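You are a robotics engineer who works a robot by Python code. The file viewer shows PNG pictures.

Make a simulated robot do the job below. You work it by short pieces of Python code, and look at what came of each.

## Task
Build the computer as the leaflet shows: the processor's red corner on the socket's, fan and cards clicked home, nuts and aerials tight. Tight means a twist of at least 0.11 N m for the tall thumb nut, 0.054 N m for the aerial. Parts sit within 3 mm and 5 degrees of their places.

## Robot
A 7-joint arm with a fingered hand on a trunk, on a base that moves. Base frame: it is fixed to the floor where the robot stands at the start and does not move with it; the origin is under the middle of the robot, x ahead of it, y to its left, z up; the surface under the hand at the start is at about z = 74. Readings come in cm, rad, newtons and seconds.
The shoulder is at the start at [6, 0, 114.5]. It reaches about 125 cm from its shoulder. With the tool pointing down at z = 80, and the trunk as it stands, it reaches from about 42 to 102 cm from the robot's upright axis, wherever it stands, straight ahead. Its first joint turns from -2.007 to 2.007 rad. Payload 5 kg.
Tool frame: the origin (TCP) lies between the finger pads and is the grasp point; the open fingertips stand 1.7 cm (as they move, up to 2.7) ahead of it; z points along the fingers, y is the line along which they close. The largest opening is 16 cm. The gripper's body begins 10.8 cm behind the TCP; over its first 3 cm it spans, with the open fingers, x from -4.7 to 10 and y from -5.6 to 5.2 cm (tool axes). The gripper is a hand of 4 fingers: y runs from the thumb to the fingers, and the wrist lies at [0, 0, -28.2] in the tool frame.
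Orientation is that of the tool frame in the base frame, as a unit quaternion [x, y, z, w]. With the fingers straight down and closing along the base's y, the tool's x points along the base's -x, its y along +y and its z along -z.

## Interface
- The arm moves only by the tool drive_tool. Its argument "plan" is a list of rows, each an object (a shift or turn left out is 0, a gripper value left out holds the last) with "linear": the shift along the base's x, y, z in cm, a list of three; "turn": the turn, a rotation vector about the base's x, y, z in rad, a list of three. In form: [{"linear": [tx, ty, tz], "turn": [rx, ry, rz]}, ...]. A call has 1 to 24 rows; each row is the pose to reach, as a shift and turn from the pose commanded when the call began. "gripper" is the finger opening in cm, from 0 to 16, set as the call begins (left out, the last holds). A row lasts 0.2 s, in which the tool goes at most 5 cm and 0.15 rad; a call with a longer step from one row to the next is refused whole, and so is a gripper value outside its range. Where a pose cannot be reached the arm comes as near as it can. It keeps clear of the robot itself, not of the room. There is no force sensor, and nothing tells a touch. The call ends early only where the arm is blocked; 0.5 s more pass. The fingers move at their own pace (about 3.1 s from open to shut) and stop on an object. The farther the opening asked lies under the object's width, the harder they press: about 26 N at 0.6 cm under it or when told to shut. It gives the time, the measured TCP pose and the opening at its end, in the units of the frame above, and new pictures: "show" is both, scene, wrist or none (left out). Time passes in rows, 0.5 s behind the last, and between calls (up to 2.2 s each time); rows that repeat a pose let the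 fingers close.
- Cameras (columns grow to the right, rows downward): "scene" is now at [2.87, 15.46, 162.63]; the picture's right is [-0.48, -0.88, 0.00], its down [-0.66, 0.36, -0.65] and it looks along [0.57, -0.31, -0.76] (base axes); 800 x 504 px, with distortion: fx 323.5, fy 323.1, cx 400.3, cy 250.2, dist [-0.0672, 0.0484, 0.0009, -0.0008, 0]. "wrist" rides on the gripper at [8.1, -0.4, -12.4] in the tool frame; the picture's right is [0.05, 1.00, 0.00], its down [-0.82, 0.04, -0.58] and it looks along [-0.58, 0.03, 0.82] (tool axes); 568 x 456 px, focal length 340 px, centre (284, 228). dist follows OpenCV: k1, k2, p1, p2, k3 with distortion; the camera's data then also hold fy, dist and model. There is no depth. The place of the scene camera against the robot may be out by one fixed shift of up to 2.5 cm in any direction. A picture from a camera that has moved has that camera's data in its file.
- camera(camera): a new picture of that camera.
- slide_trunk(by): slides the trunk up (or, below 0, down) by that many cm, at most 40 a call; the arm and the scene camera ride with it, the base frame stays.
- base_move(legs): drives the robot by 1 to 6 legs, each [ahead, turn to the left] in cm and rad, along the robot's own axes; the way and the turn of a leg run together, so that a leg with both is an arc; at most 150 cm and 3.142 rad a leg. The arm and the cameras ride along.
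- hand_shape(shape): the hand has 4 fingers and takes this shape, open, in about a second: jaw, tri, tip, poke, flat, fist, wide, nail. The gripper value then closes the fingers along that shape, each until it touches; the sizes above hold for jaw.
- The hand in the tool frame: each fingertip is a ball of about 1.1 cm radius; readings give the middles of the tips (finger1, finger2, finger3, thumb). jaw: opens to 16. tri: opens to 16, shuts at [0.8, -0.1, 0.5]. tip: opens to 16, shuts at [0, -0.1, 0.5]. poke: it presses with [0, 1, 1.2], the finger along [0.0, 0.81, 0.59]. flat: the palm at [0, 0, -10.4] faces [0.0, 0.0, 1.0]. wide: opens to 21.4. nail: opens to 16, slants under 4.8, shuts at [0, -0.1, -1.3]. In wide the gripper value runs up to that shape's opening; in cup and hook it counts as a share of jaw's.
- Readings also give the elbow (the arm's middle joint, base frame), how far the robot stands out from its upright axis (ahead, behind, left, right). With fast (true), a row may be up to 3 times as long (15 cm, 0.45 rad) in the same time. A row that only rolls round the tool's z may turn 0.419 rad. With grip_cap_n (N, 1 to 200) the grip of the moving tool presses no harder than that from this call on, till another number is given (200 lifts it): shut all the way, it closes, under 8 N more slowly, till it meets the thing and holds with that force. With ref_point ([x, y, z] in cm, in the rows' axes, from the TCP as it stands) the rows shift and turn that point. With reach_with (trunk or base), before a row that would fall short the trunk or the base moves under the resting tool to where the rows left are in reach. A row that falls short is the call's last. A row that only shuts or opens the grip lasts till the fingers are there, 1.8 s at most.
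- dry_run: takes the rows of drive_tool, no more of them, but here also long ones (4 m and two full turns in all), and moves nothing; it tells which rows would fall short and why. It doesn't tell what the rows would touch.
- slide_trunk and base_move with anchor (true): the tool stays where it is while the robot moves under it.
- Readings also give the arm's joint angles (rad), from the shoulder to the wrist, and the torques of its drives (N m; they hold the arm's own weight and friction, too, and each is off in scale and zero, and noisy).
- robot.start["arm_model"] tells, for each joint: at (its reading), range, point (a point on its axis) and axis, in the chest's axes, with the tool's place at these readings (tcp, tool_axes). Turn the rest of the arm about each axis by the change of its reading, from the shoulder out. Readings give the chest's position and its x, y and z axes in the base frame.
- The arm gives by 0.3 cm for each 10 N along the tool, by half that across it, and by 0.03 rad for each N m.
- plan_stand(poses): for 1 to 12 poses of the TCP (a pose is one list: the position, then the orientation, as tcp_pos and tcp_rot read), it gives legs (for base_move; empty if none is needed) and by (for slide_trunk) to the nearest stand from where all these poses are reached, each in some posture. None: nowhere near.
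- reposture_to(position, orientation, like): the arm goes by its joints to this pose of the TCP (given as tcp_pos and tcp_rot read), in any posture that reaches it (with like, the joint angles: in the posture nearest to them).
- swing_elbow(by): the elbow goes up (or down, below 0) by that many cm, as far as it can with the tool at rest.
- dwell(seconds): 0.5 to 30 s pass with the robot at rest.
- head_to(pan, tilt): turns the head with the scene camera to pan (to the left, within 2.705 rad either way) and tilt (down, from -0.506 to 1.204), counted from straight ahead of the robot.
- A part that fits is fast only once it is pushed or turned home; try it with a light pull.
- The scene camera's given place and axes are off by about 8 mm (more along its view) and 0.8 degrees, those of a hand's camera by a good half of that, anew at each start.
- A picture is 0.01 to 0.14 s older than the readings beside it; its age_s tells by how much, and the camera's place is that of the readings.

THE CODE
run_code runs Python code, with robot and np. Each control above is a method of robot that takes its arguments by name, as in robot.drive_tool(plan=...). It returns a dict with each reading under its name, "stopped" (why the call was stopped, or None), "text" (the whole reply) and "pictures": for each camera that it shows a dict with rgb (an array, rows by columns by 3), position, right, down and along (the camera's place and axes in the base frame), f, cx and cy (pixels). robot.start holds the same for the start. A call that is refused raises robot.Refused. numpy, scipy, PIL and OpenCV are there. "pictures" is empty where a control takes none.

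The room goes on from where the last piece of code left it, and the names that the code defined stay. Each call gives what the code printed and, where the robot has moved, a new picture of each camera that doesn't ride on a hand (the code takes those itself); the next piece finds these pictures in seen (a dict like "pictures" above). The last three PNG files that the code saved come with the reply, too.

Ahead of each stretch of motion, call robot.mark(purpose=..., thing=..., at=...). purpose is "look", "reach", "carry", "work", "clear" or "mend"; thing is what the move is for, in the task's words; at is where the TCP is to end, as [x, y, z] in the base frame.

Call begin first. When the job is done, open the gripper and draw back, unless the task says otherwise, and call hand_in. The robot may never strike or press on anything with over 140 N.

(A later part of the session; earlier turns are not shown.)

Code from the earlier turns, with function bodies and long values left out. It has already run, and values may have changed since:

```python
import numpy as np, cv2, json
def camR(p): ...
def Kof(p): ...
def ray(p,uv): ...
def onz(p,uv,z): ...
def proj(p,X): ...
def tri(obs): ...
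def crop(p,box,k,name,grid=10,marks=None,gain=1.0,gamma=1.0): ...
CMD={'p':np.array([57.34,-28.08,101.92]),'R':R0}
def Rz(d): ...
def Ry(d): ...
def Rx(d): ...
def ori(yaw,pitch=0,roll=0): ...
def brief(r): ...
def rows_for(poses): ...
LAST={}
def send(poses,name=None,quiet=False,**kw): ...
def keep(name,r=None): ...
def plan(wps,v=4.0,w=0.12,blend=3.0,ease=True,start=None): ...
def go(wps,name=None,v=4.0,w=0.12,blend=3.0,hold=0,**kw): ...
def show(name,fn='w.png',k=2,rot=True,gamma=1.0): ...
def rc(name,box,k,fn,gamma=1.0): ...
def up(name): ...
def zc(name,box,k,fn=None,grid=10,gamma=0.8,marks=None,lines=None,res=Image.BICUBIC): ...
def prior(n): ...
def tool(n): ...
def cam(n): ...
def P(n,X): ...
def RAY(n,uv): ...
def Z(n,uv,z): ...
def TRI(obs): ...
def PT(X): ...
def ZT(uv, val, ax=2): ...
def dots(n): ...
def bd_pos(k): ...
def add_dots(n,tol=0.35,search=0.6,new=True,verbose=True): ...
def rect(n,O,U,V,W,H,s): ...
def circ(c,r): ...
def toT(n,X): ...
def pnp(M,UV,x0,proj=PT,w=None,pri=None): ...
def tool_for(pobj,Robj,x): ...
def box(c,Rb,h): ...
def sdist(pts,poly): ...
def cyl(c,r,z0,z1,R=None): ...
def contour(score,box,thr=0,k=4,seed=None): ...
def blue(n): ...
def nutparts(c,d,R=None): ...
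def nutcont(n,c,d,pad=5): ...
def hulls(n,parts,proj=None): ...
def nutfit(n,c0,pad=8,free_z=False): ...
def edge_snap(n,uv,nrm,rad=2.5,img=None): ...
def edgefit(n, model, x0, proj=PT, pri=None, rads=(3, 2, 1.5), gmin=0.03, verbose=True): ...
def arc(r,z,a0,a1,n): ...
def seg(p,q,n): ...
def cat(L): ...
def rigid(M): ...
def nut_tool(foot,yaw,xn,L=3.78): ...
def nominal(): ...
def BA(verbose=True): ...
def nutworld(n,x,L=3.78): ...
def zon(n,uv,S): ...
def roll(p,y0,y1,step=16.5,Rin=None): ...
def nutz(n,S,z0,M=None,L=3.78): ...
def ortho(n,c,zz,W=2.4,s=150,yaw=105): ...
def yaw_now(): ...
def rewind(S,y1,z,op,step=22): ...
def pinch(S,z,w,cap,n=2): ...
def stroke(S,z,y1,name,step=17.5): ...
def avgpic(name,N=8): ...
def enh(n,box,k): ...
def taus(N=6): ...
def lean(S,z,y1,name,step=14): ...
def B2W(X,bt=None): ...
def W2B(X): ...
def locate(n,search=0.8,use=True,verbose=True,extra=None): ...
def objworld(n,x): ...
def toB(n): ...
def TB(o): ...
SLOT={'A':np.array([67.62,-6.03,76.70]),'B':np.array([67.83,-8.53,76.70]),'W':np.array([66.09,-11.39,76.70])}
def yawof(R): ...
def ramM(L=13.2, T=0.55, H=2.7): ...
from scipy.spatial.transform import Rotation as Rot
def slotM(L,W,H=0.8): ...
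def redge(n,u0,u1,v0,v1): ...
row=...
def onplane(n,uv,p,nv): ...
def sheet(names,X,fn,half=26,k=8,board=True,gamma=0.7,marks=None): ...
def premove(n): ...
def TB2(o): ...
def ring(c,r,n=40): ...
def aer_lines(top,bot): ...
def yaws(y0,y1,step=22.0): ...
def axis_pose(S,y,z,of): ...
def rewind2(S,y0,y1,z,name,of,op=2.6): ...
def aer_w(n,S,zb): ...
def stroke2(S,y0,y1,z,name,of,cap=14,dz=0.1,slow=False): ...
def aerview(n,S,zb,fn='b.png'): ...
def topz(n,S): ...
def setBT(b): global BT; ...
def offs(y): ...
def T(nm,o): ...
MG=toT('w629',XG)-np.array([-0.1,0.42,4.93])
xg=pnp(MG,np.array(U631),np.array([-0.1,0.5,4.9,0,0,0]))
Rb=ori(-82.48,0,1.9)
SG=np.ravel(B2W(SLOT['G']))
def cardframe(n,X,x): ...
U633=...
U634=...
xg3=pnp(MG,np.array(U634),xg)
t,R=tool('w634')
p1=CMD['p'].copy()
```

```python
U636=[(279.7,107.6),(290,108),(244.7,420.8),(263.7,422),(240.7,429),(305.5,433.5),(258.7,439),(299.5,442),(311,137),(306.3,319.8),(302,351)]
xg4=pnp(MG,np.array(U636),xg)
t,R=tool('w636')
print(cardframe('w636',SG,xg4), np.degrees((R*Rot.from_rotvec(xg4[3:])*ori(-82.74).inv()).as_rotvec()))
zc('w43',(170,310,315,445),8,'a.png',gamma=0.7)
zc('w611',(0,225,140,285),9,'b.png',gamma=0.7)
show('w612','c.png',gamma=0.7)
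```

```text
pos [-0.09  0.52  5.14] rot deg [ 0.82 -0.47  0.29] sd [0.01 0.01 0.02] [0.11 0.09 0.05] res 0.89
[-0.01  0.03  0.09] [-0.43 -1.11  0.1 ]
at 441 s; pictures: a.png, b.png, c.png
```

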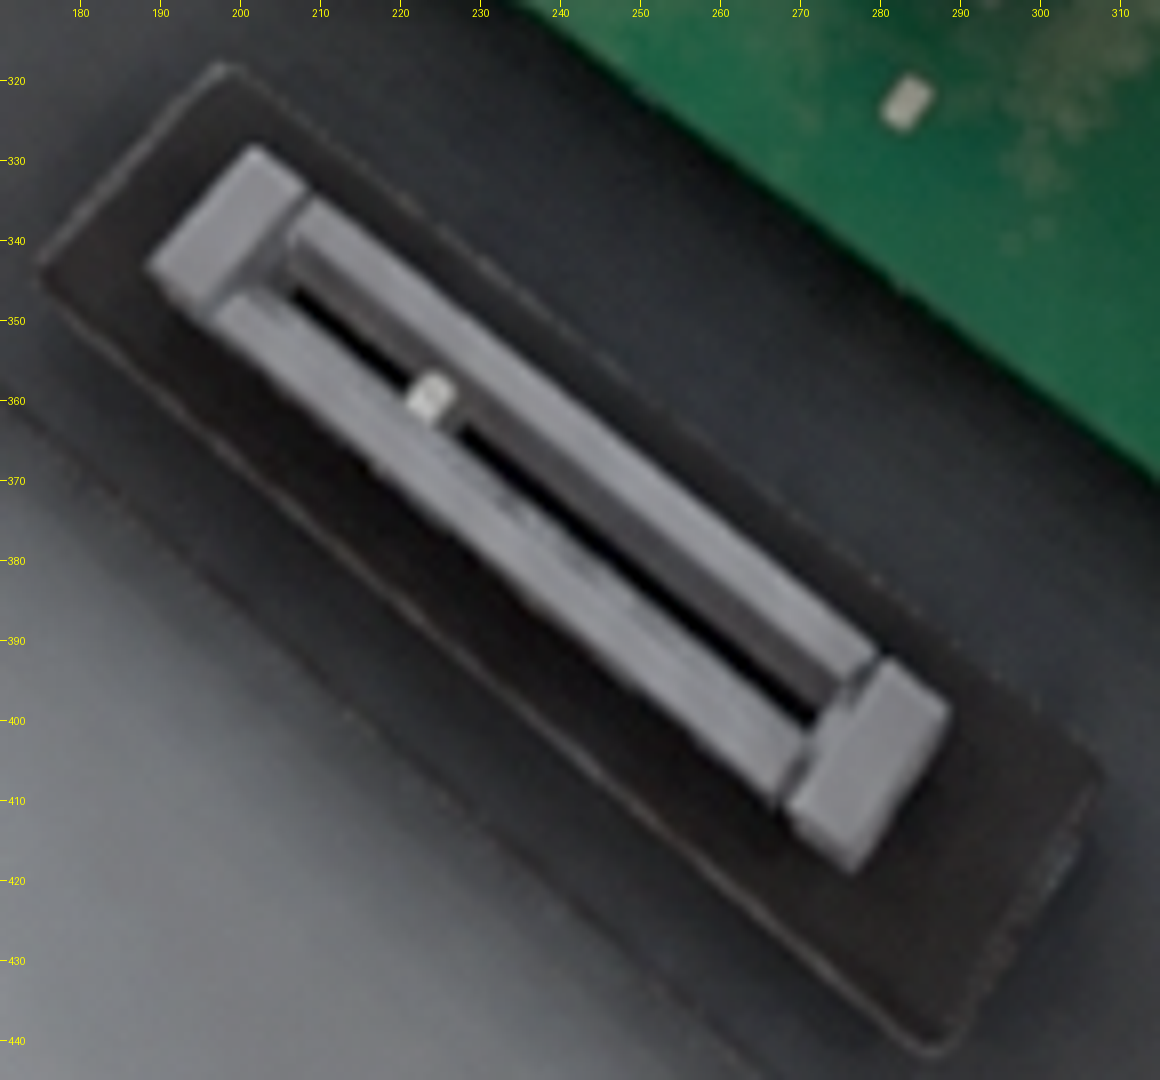

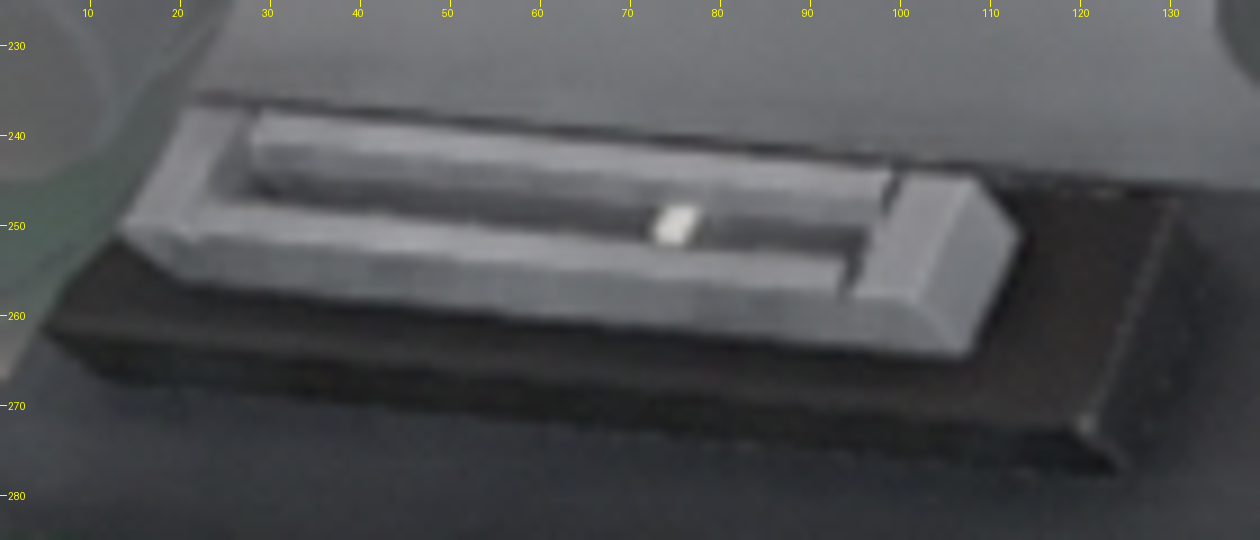

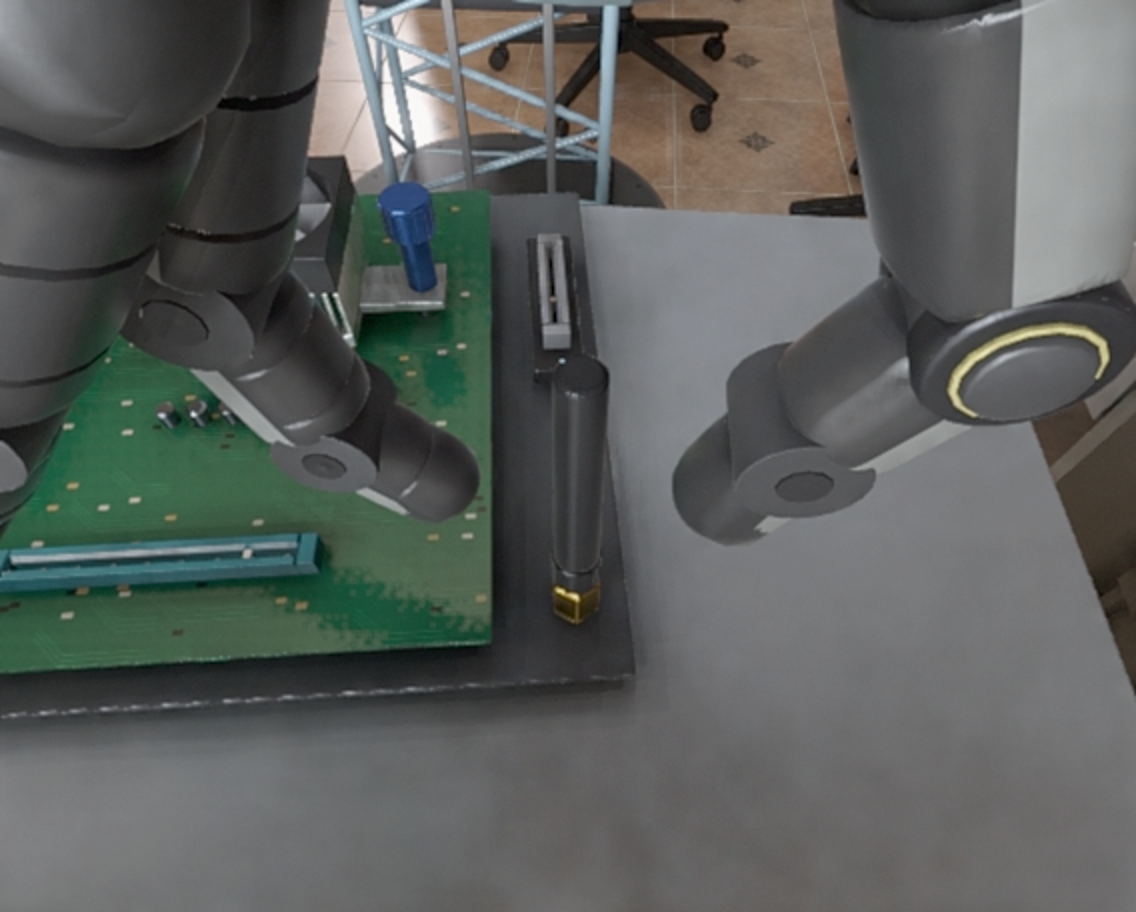

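```python
Q=[]
for a,b in [((201.7,328),(101.7,257.7)),((188.3,343.3),(108.3,244.3)),((288.7,398.7),(13.3,250.3)),((276.3,419),(20.7,236.7))]:
    X,e=TB2({'w43':a,'w611':b}); print(X,e); Q.append(X)
Q=np.array(Q); print(Q.mean(0),np.linalg.norm(Q[0]-Q[2]),np.linalg.norm(Q[0]-Q[1]),np.degrees(np.arctan2(*(Q[:2].mean(0)-Q[2:].mean(0))[[1,0]])))
print('key',TB2({'w43':(223.8,359.3),'w611':(75.3,250)}))
SLOT['D']=Q.mean(0)
print('holder',TRI({'w16':(301,74.5),'w12':(280,102.5),'w15':(282,84.5),'w69':(411,196),'w70':(430,153.7)}),TRI({'w16':(378.3,71.5),'w12':(338.3,104.3),'w15':(343.5,86.3),'w3n':(464.7,310)}))
print(np.ravel(B2W(SLOT['D'])))
```

```text
[68.26 13.93 76.62] [0.07 0.07]
[68.17 14.95 76.58] [0.07 0.07]
[62.35 13.39 76.49] [0.08 0.08]
[62.2  14.43 76.51] [0.05 0.05]
[65.24 14.18 76.55] 5.9348877949181285 1.0237974586571164 5.086480581691819
key (array([66.17, 14.23, 76.41]), array([0.06, 0.06]))
holder (array([ 68.67, -62.18,  74.62]), array([0.47, 0.16, 0.7 , 0.26, 1.18])) (array([ 62.87, -61.54,  74.75]), array([0.57, 0.5 , 0.44, 0.29]))
[63.7  14.35 76.55]
at 441 s; pictures: none, as the robot has not moved
```

```python
p0=CMD['p'].copy(); Rc=CMD['R']
robot.mark(purpose='clear',thing='graphics card',at=[p0[0]-0.3,p0[1]-0.5,88.5])
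r=send([(p0,Rc),(p0+[0,0,0.3],Rc),(p0+[0,0,2.5],Rc),(p0+[0,0,5.0],ori(-81,0,1)),(p0+[-0.3,-0.5,6.5],ori(-79))],'w637',gripper=3.6,grip_cap_n=200)
locate('w637'); show('w637','a.png',gamma=0.7)
g=np.array([65.7,-62.33,81.8]); Rd=ori(-4.9)
robot.mark(purpose='reach',thing='drive',at=list(g))
ps=plan([([73,-14,89.8],ori(-62)),(g+[0,0,8.3],Rd),(g+[0,0,2.0],Rd)],v=4.2,w=0.13,blend=2.5)
ps+=[(g+[0,0,0.6],Rd),(g,Rd)]
for p,R in ps: print(np.round(p,1),round(yawof(R)),end=' ')
print(len(ps))
d=robot.dry_run(plan=[row(p,R) for p,R in ps]); print(d['text'][:60])
```

```text
t 443.1 stop None tcp [75.69, 2.6, 88.83] err [0.02 0.08 0.26] rerr [ 0.   -0.   -0.01] gap 3.64 
  q [-0.154, 0.731, -0.164, 1.709, 0.168, 0.714, -0.281] tau [-0.11, -31.7, -2.78, -15.84, -0.2, -0.54, 0.21]
w637 matched 14 of 17 board [-1.    0.45  2.27] mean [-0.99  0.38  2.27] tool-cmd [ 0.04 -0.01  0.17] [ 0.   -0.   -0.01]
[75.5  1.2 88.7] -78 [74.9 -2.5 88.9] -74 [74.2 -6.5 89.2] -70 [ 73.5 -10.6  89.5] -65 [ 72.9 -14.7  89.8] -61 [ 72.3 -18.7  89.8] -56 [ 71.7 -22.8  89.9] -52 [ 71.1 -26.9  89.9] -47 [ 70.4 -30.9  89.9] -42 [ 69.8 -35.   89.9] -37 [ 69.2 -39.1  90. ] -32 [ 68.6 -43.2  90. ] -28 [ 68.  -47.2  90. ] -23 [ 67.4 -51.3  90. ] -18 [ 66.7 -55.4  90.1] -13 [ 66.1 -59.5  90.1] -8 [ 65.7 -62.1  88.7] -5 [ 65.7 -62.3  85.1] -5 [ 65.7 -62.3  83.8] -5 [ 65.7 -62.3  82.4] -5 [ 65.7 -62.3  81.8] -5 21
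every row is in reach
fingertips at the last pose, as now be
at 443 s; pictures: scene, a.png
```

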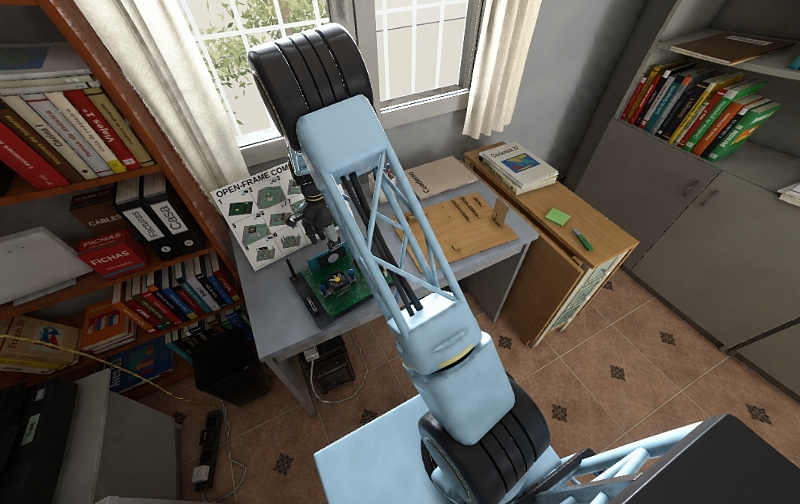

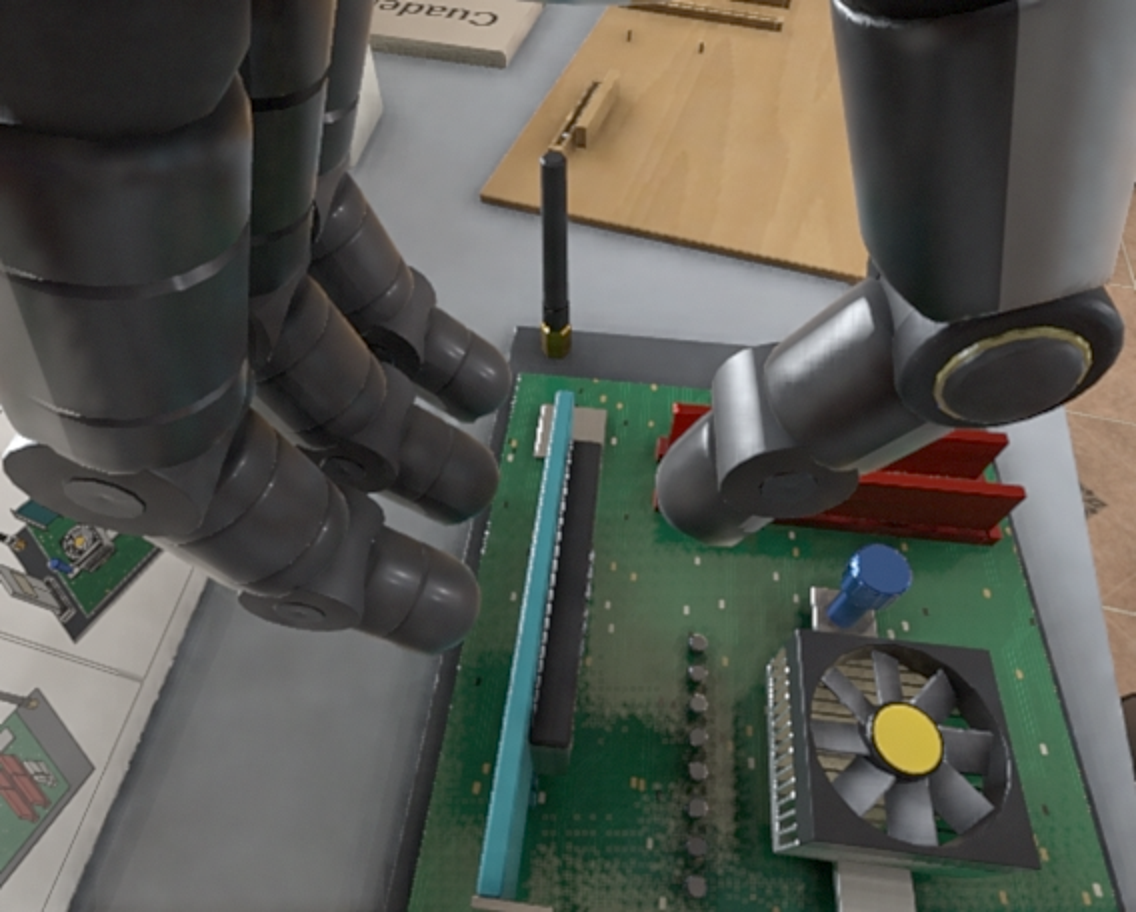

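```python
r=send(ps,'w638')
print(LAST['fingertips'])
show('w638','a.png',gamma=0.7)
zc('w638',(255,105,325,370),5,'b.png',gamma=0.7)
```

```text
t 447.6 stop None tcp [65.59, -62.19, 81.72] err [-0.11  0.14 -0.08] rerr [-0. -0.  0.] gap 3.64 
  q [0.885, 1.098, 0.155, 1.107, -0.171, 0.946, -2.201] tau [0.44, -40.05, 2.47, -17.49, -0.28, -0.53, 0.21]
[[3.04, 2.9, 0.61], [0.01, 2.81, 0.58], [-2.95, 2.93, 0.62], [0.04, -3.1, 0.38]]
at 448 s; pictures: scene, a.png, b.png
```

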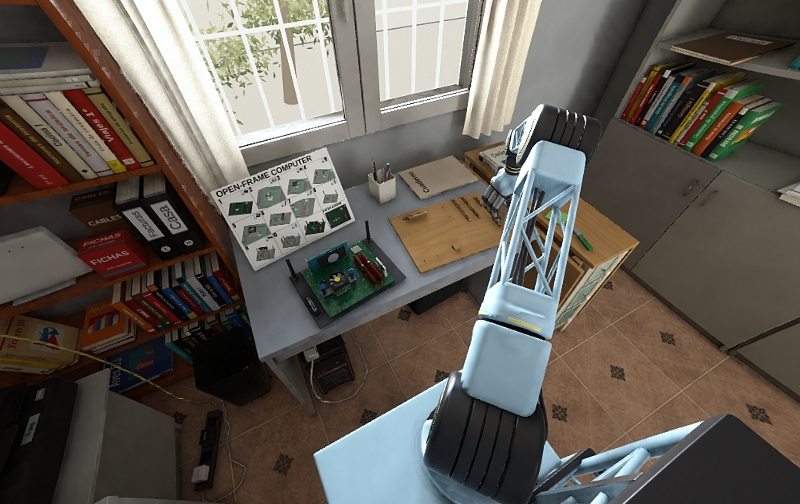

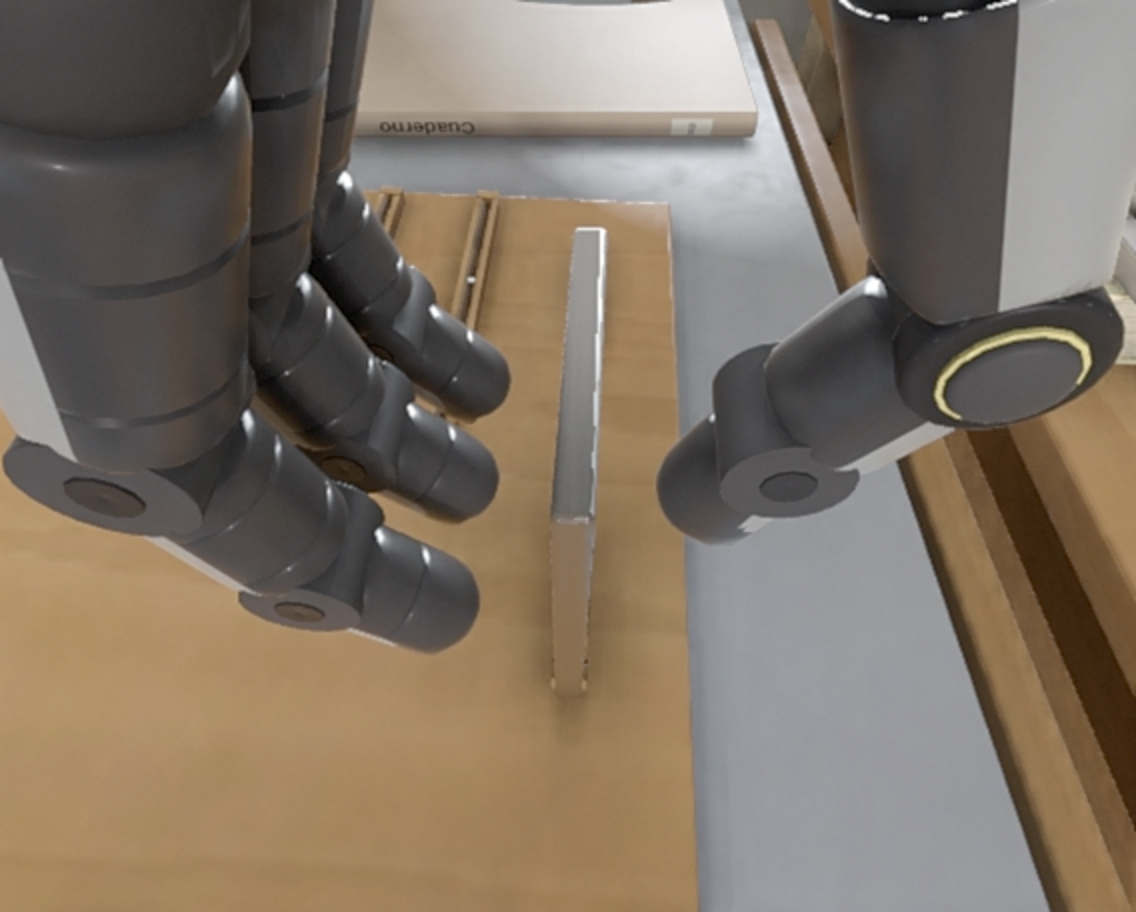

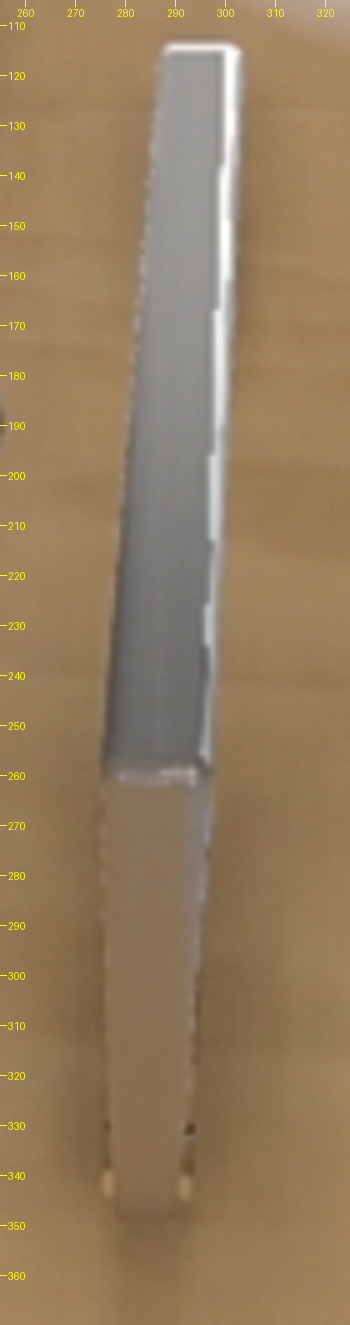

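```python
zc('w638',(265,245,310,360),11,'b.png',gamma=0.7)
zc('w638',(275,105,315,130),14,'c.png',gamma=0.7)
UD=[(287.5,113.8),(303,114),(275.3,259.5),(297.7,260.3),(277.5,347.7),(291.7,348.3)]
for zt in (85.3,85.5,85.7):
    XD=np.array([Z('w638',u,z) for u,z in zip(UD,[zt]*4+[75.52]*2)]); print(zt); print(toT('w638',XD))
print(toT('w638',np.array([Z('w638',u,75.45) for u in [(275,339),(293.7,340)]])), toT('w638',np.array([65.73,-62.37,75.45])))
```

```text
85.3
[[-3.62  0.28 -3.59]
 [-3.65 -0.37 -3.59]
 [ 3.35  0.27 -3.6 ]
 [ 3.33 -0.4  -3.6 ]
 [ 3.33  0.31  6.18]
 [ 3.31 -0.46  6.18]]
85.5
[[-3.36  0.27 -3.79]
 [-3.39 -0.36 -3.79]
 [ 3.46  0.26 -3.8 ]
 [ 3.44 -0.4  -3.8 ]
 [ 3.33  0.31  6.18]
 [ 3.31 -0.46  6.18]]
85.7
[[-3.09  0.26 -3.99]
 [-3.12 -0.36 -3.99]
 [ 3.57  0.25 -4.  ]
 [ 3.55 -0.4  -4.  ]
 [ 3.33  0.31  6.18]
 [ 3.31 -0.46  6.18]]
[[ 2.85  0.48  6.25]
 [ 2.84 -0.55  6.25]] [-0.1  -0.16  6.26]
at 448 s; pictures: b.png, c.png
```

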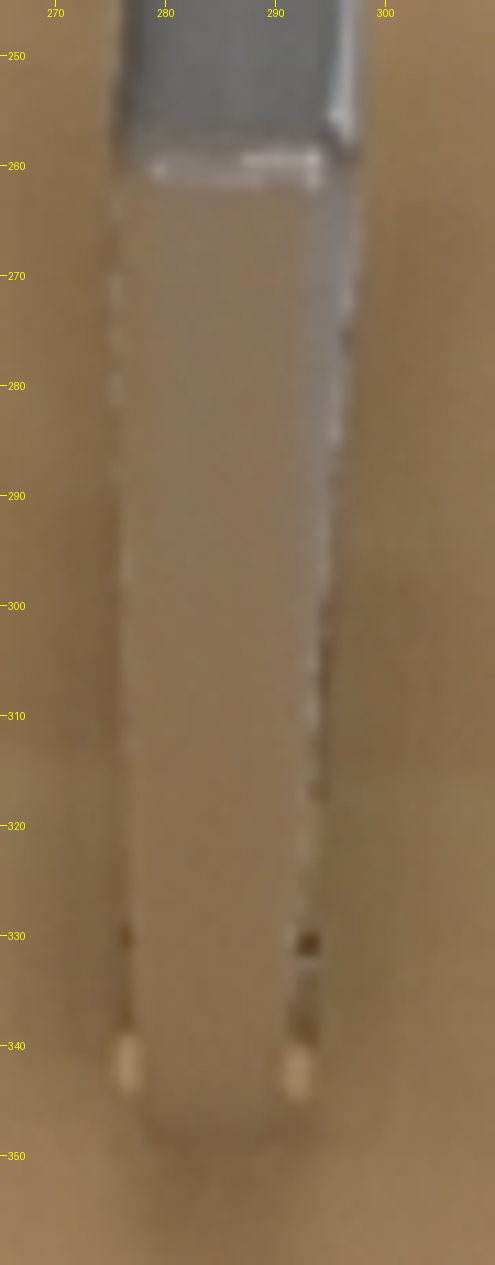

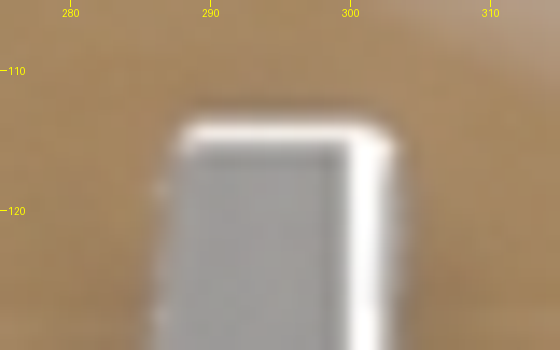

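```python
XD=np.array([Z('w638',u,z) for u,z in zip(UD,[85.35]*4+[75.52]*2)])
MD=toT('w638',XD)-np.array([-0.1,-0.045,6.25]); print(MD)
g2=g+Rd.apply([-0.08,-0.04,0])
r=send([(g2,Rd)]*4,'w639',gripper=0.0,grip_cap_n=200)
print(LAST['fingertips'])
show('w639','a.png',gamma=0.7)
```

```text
[[-3.46  0.32 -9.89]
 [-3.49 -0.32 -9.89]
 [ 3.47  0.31 -9.9 ]
 [ 3.46 -0.36 -9.9 ]
 [ 3.43  0.35 -0.07]
 [ 3.41 -0.42 -0.07]]
t 449.9 stop None tcp [65.8, -62.33, 81.9] err [0.02 0.05 0.1 ] rerr [-0. -0.  0.] gap 0.43 
  q [0.885, 1.1, 0.155, 1.101, -0.169, 0.949, -2.201] tau [0.75, -40.4, 2.32, -19.04, -0.34, -0.7, 0.13]
[[2.95, 0.92, 0.59], [-0.07, 0.99, 0.6], [-3.0, 0.97, 0.57], [-0.01, -1.51, 0.24]]
at 450 s; pictures: scene, a.png
```

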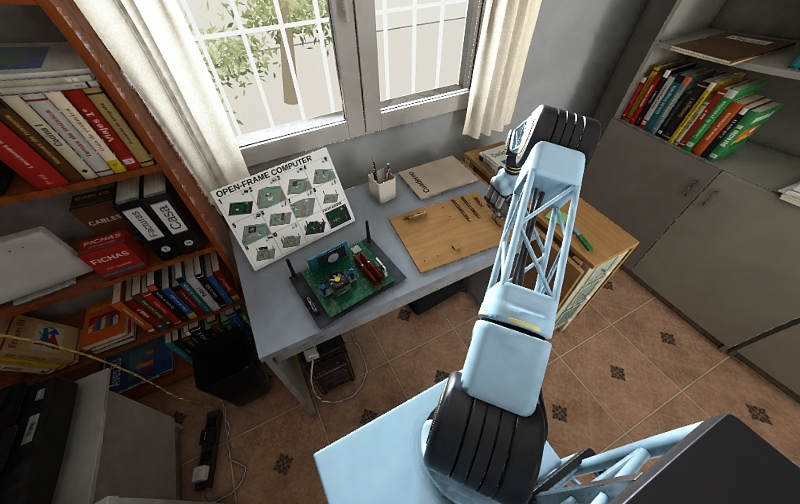

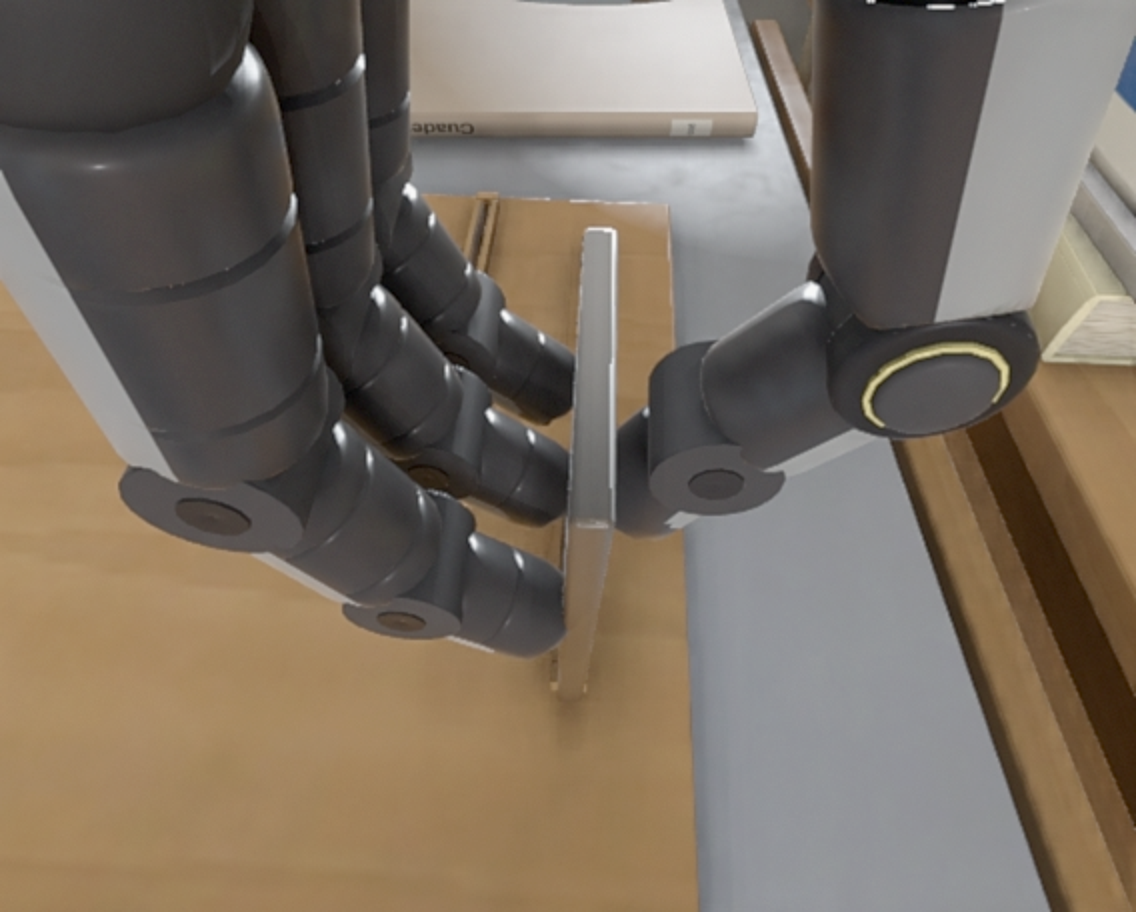

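```python
SD=np.ravel(B2W(SLOT['D'])); print(SD)
Rb=ori(7.28,0,1.0)
h=SD+[0,0,1.6]-Rb.apply([0,-0.25,6.25])-np.array([0.08,0.08,0.03])
robot.mark(purpose='carry',thing='drive',at=[h[0],h[1],82.8])
p0=CMD['p'].copy()
poses=[(p0+[0,0,d],Rd) for d in (0.25,0.8,2.0)]
rest=plan([(p0+[0,2.5,6.5],Rd),([64.8,-25,90.5],ori(1)),([h[0],h[1],90.5],Rb),(h+[0,0,1.2],Rb)],v=4.8,start=poses[-1],blend=2.5)
rest+=[(h+[0,0,0.3],Rb),(h,Rb)]
for p,R in rest: print(np.round(p,1),end=' ')
print(len(poses+rest))
```

```text
[63.7  14.36 76.55]
[ 65.8 -61.7  85.1] [ 65.8 -59.2  87.9] [ 65.6 -54.9  88.6] [ 65.5 -50.3  88.9] [ 65.4 -45.7  89.2] [ 65.3 -41.2  89.5] [ 65.1 -36.6  89.8] [ 65.  -32.   90.1] [ 64.9 -27.5  90.3] [ 64.7 -22.9  90.5] [ 64.6 -18.3  90.5] [ 64.5 -13.7  90.5] [64.3 -9.1 90.5] [64.2 -4.5 90.5] [64.   0.  90.5] [63.9  4.6 90.5] [63.8  9.2 90.5] [63.6 13.4 90.1] [63.6 14.4 87. ] [63.6 14.4 85.6] [63.6 14.4 84.7] [63.6 14.4 84.4] 25
at 450 s; pictures: none, as the robot has not moved
```

```python
poses=[(p0+[0,0,d],Rd) for d in (0.3,1.0,2.6)]
rest=plan([(p0+[0,3.5,6.0],Rd),([64.8,-25,90.0],ori(1)),([h[0],h[1],90.0],Rb),(h+[0,0,1.2],Rb)],v=4.95,start=poses[-1],blend=2.5)
rest+=[(h+[0,0,0.3],Rb),(h,Rb)]
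for p,R in rest: print(np.round(p,1),end=' ')
print(len(poses+rest))
assert len(poses+rest)<=24
r=send(poses+rest,'w640')
print(LAST['fingertips'])
locate('w640'); SD=np.ravel(B2W(SLOT['D'])); print(toT('w640',SD))
show('w640','a.png',gamma=0.7)
zc('w640',(260,245,330,375),9,'b.png',gamma=0.7)
zc('w640',(270,100,320,135),14,'c.png',gamma=0.7)
```

```text
[ 65.8 -61.3  85.5] [ 65.7 -57.9  87.7] [ 65.6 -53.3  88.2] [ 65.5 -48.5  88.5] [ 65.3 -43.8  88.8] [ 65.2 -39.1  89.1] [ 65.1 -34.3  89.4] [ 64.9 -29.6  89.7] [ 64.8 -24.9  90. ] [ 64.7 -20.1  90. ] [ 64.5 -15.4  90. ] [ 64.4 -10.6  90. ] [64.2 -5.9 90. ] [64.1 -1.2 90. ] [63.9  3.6 90. ] [63.8  8.3 90. ] [63.6 12.9 89.8] [63.6 14.4 87.1] [63.6 14.4 85.6] [63.6 14.4 84.7] [63.6 14.4 84.4] 24
t 455.2 stop None tcp [63.65, 14.43, 84.57] err [0.05 0.01 0.2 ] rerr [ 0.01 -0.   -0.  ] gap 0.44 
  q [-0.086, 0.667, 0.185, 1.995, -0.201, 0.492, -1.29] tau [0.5, -28.77, 2.57, -12.44, -0.23, -0.66, 0.15]
[[2.95, 0.92, 0.59], [-0.07, 0.99, 0.6], [-3.0, 0.97, 0.57], [0.03, -1.42, 0.25]]
w640 matched 13 of 13 board [-1.03  0.39  2.27] mean [-0.99  0.38  2.27] tool-cmd [0.15 0.1  0.14] [ 0. -0. -0.]
[ 0.09 -0.31  7.95]
at 455 s; pictures: scene, a.png, b.png, c.png
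```

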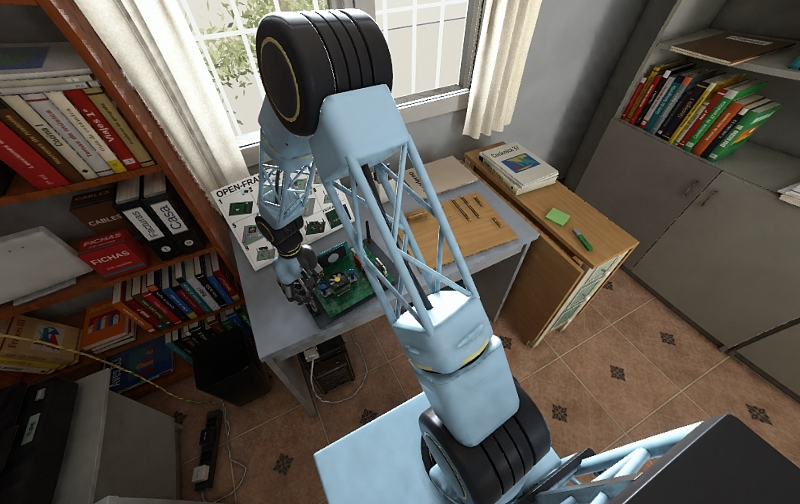

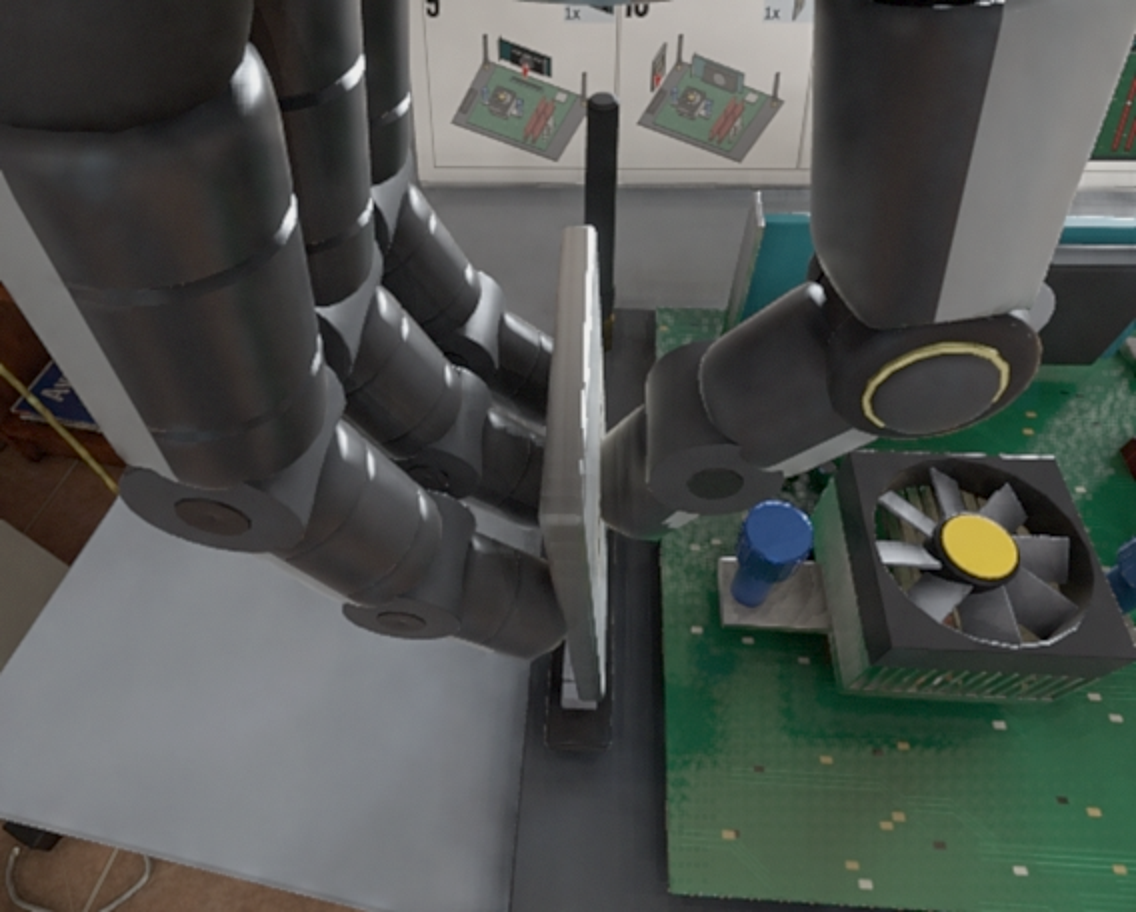

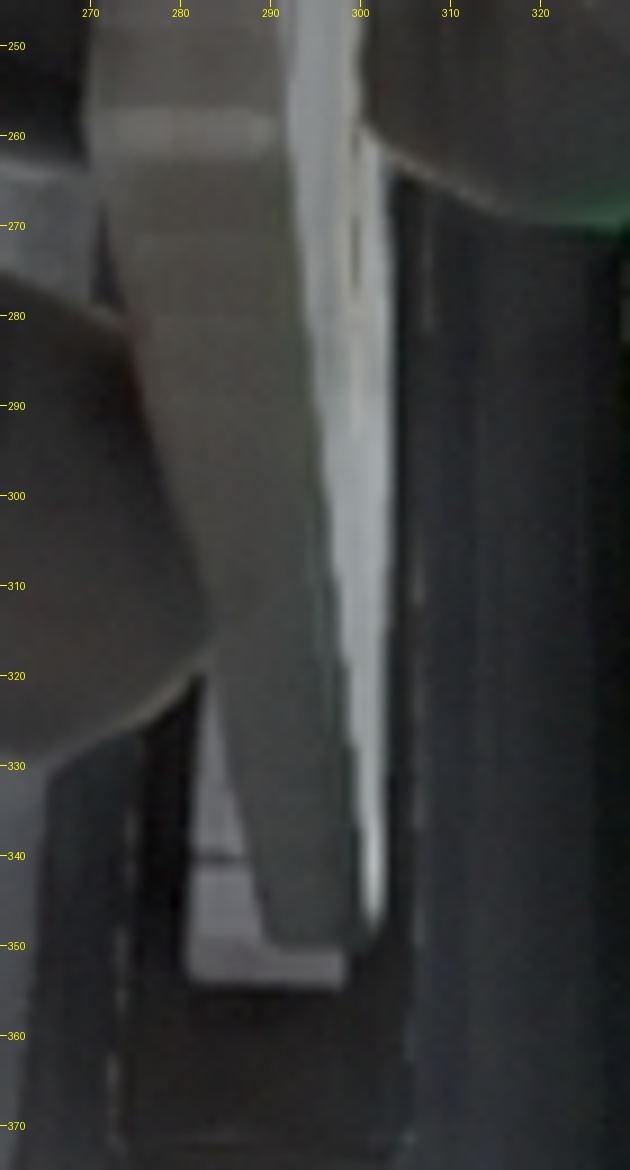

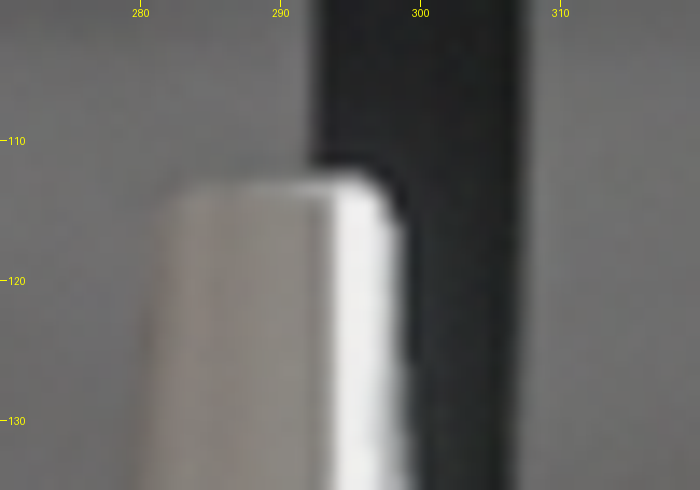

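```python
U640=[(281.7,112.6),(297.3,112.6),(269.3,259.5),(291.8,259.8),(289,350.3),(302.5,350.7)]
xd=pnp(MD,np.array(U640),np.array([0,-0.6,6.25,0.08,0,0]))
E=np.array([Z('w640',u,76.55) for u in [(280.7,349.3),(298.6,349.8)]]); print(toT('w640',E),toT('w640',E.mean(0))-[2.95,0,0])
print(toT('w640',Z('w640',(289.5,354.5),75.75)))
t,R=tool('w640'); print(np.degrees((R*CMD['R'].inv()).as_rotvec()))
```

```text
pos [ 0.05 -0.62  6.08] rot deg [ 4.51  0.32 -0.54] sd [0.02 0.02 0.02] [0.1  0.09 0.12] res 0.49
[[ 2.93  0.16  7.96]
 [ 2.9  -0.89  7.94]] [-0.03 -0.36  7.95]
[ 3.   -0.38  8.75]
[ 0.21 -0.08 -0.02]
at 455 s; pictures: none, as the robot has not moved
```

```python
slot_c=CMD['p']+CMD['R'].apply([0.04,-0.36,7.95])
Rb=ori(7.0,0,4.35)
tgt=slot_c-Rb.apply(xd[:3]); print(tgt,CMD['p'])
r=send([(tgt+[0,0,1.25],Rb),(tgt+[0,0,0.85],Rb),(tgt+[0,0,0.7],Rb)],'w641')
locate('w641'); SD=np.ravel(B2W(SLOT['D'])); print(cardframe('w641',SD,xd))
zc('w641',(260,245,330,375),9,'b.png',gamma=0.7,marks=np.array(U640))
zc('w641',(270,100,320,135),14,'c.png',gamma=0.7,marks=np.array(U640))
```

```text
[63.62 14.35 82.53] [63.6  14.42 84.37]
t 456.3 stop None tcp [63.67, 14.31, 83.33] err [ 0.05 -0.04  0.1 ] rerr [-0.  0. -0.] gap 0.44 
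  q [-0.017, 0.693, 0.236, 1.997, -0.169, 0.468, -1.34] tau [0.12, -28.59, 2.85, -12.91, -0.26, -0.69, 0.18]
w641 matched 9 of 14 board [-1.   0.3  2.3] mean [-0.99  0.38  2.27] tool-cmd [0.16 0.09 0.11] [-0.  0. -0.]
[0.03 0.09 0.68]
at 456 s; pictures: scene, b.png, c.png
```

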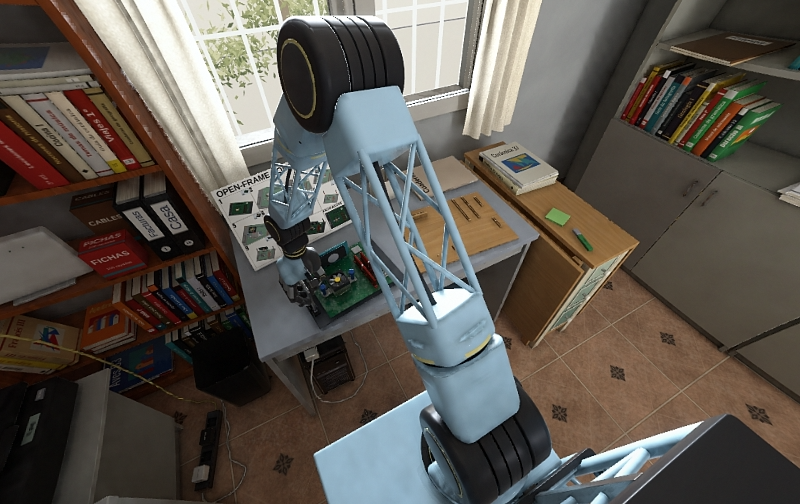

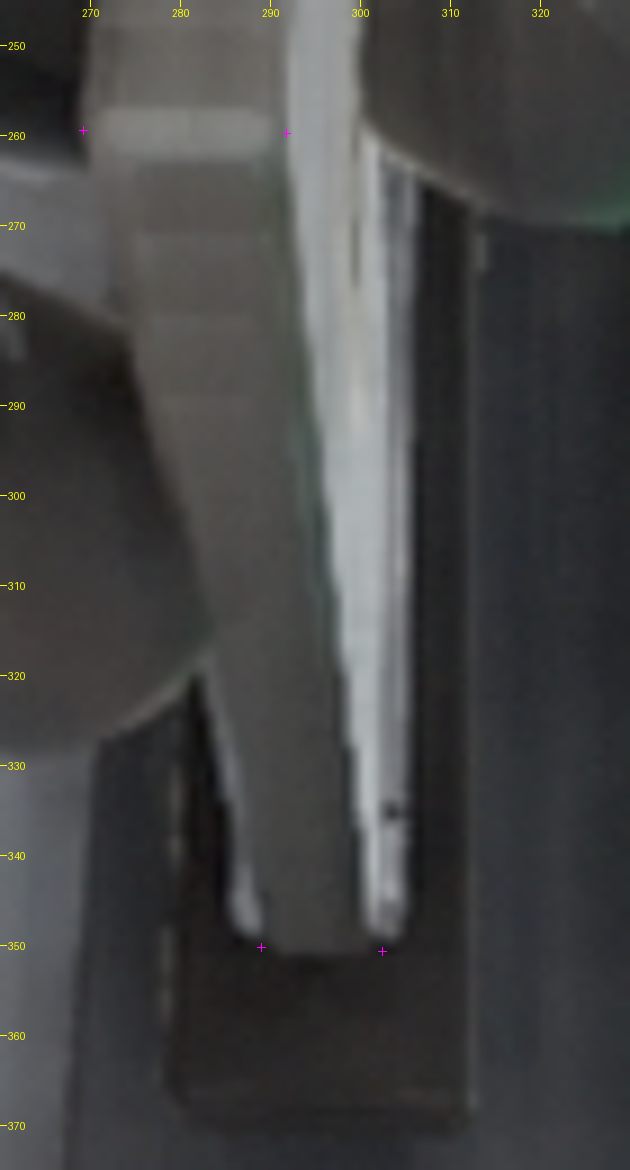

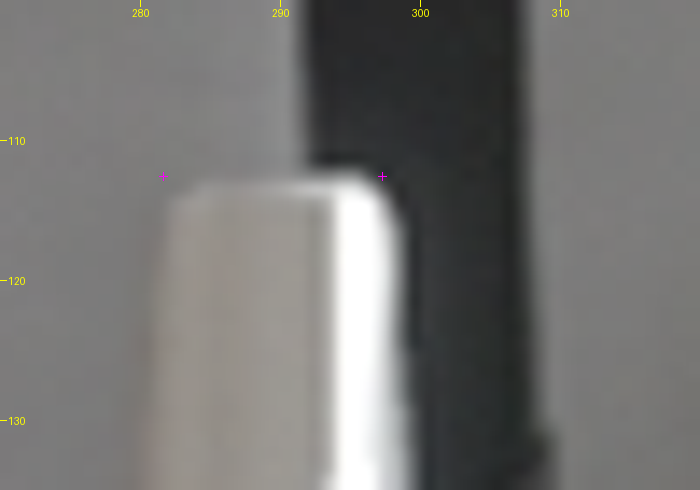

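```python
p1=CMD['p']+Rb.apply([0.0,0.06,0]); p1[2]=CMD['p'][2]
r=send([(p1+[0,0,-0.1],Rb),(p1+[0,0,-0.45],Rb),(p1+[0,0,-0.78],Rb)],'w642')
locate('w642'); print(cardframe('w642',SD,xd))
zc('w642',(260,245,330,375),9,'b.png',gamma=0.7,marks=np.array(U640))
zc('w642',(270,100,320,135),14,'c.png',gamma=0.7,marks=np.array(U640))
```

```text
t 457.0 stop None tcp [63.68, 14.43, 82.92] err [0.07 0.02 0.47] rerr [-0. -0. -0.] gap 0.45 
  q [-0.021, 0.7, 0.234, 1.998, -0.171, 0.457, -1.337] tau [-0.02, -24.6, 2.37, -10.97, -0.25, -1.03, 0.21]
w642 matched 9 of 13 board [-0.91  0.44  2.36] mean [-0.98  0.38  2.27] tool-cmd [0.09 0.03 0.47] [-0.  0. -0.]
[-0.04  0.07  0.26]
at 457 s; pictures: scene, b.png, c.png
```

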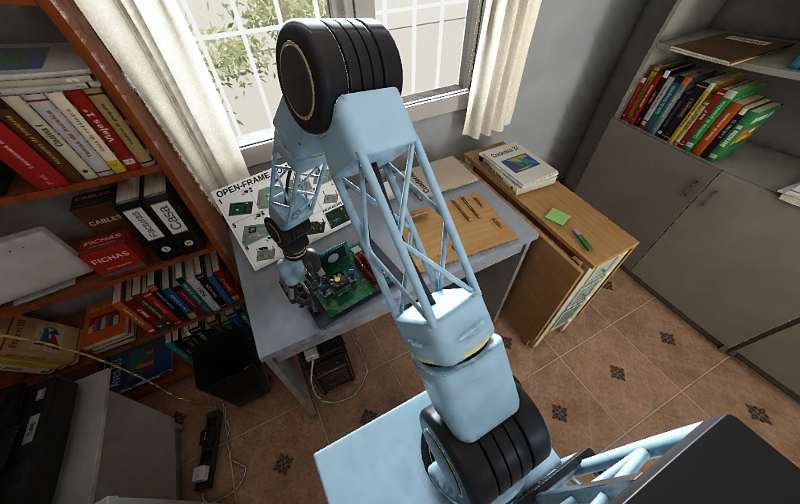

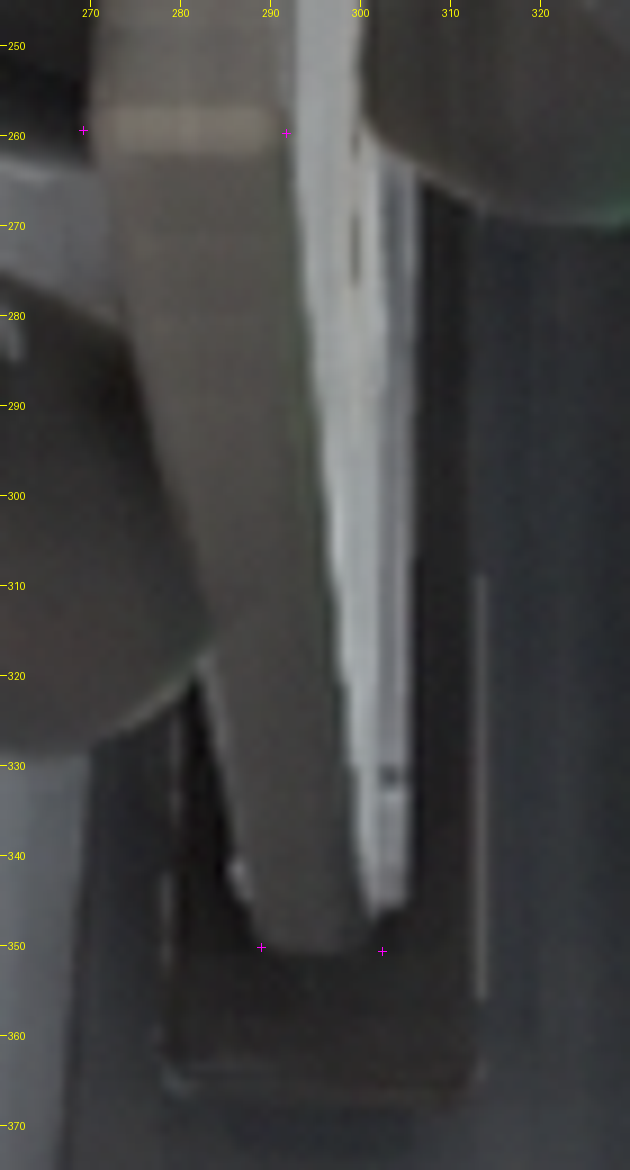

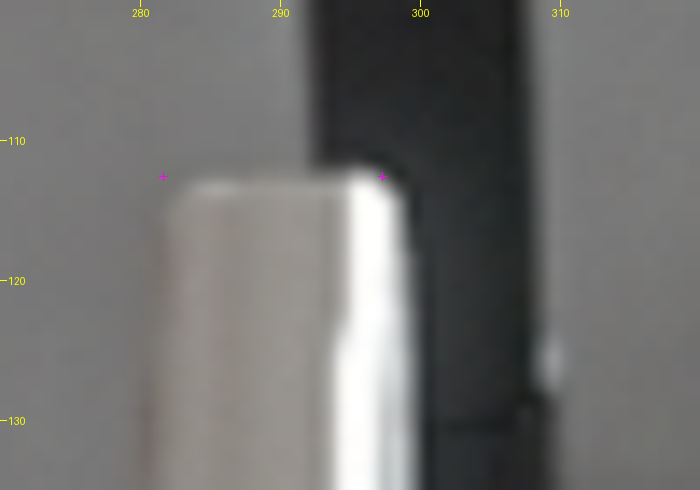

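```python
robot.mark(purpose='work',thing='drive',at=[63.65,14.4,82.4])
p1=CMD['p']+np.array([-0.03,0.02,0])
r=send([(p1+[0,0,-0.3],Rb),(p1+[0,0,-0.65],Rb),(p1+[0,0,-1.0],Rb),(p1+[0,0,-1.35],Rb)],'w643')
print(LAST['fingertips'])
locate('w643'); print(cardframe('w643',SD,xd))
zc('w643',(260,245,330,375),9,'b.png',gamma=0.7,marks=np.array(U640))
zc('w643',(270,100,320,135),14,'c.png',gamma=0.7,marks=np.array(U640))
```

```text
t 458.2 stop None tcp [63.64, 14.34, 82.36] err [ 0.06 -0.09  1.26] rerr [-0. -0. -0.] gap 0.57 
  q [-0.024, 0.71, 0.229, 1.997, -0.176, 0.447, -1.333] tau [-1.28, -15.96, 2.19, -5.92, -0.2, -1.33, 0.2]
[[2.95, 0.92, 0.59], [-0.07, 0.99, 0.6], [-3.0, 0.97, 0.57], [0.06, -1.38, 0.13]]
w643 matched 9 of 13 board [-0.97  0.36  2.39] mean [-0.98  0.38  2.28] tool-cmd [0.16 0.01 1.26] [-0. -0. -0.]
[ 0.03  0.09 -0.3 ]
at 458 s; pictures: scene, b.png, c.png
```

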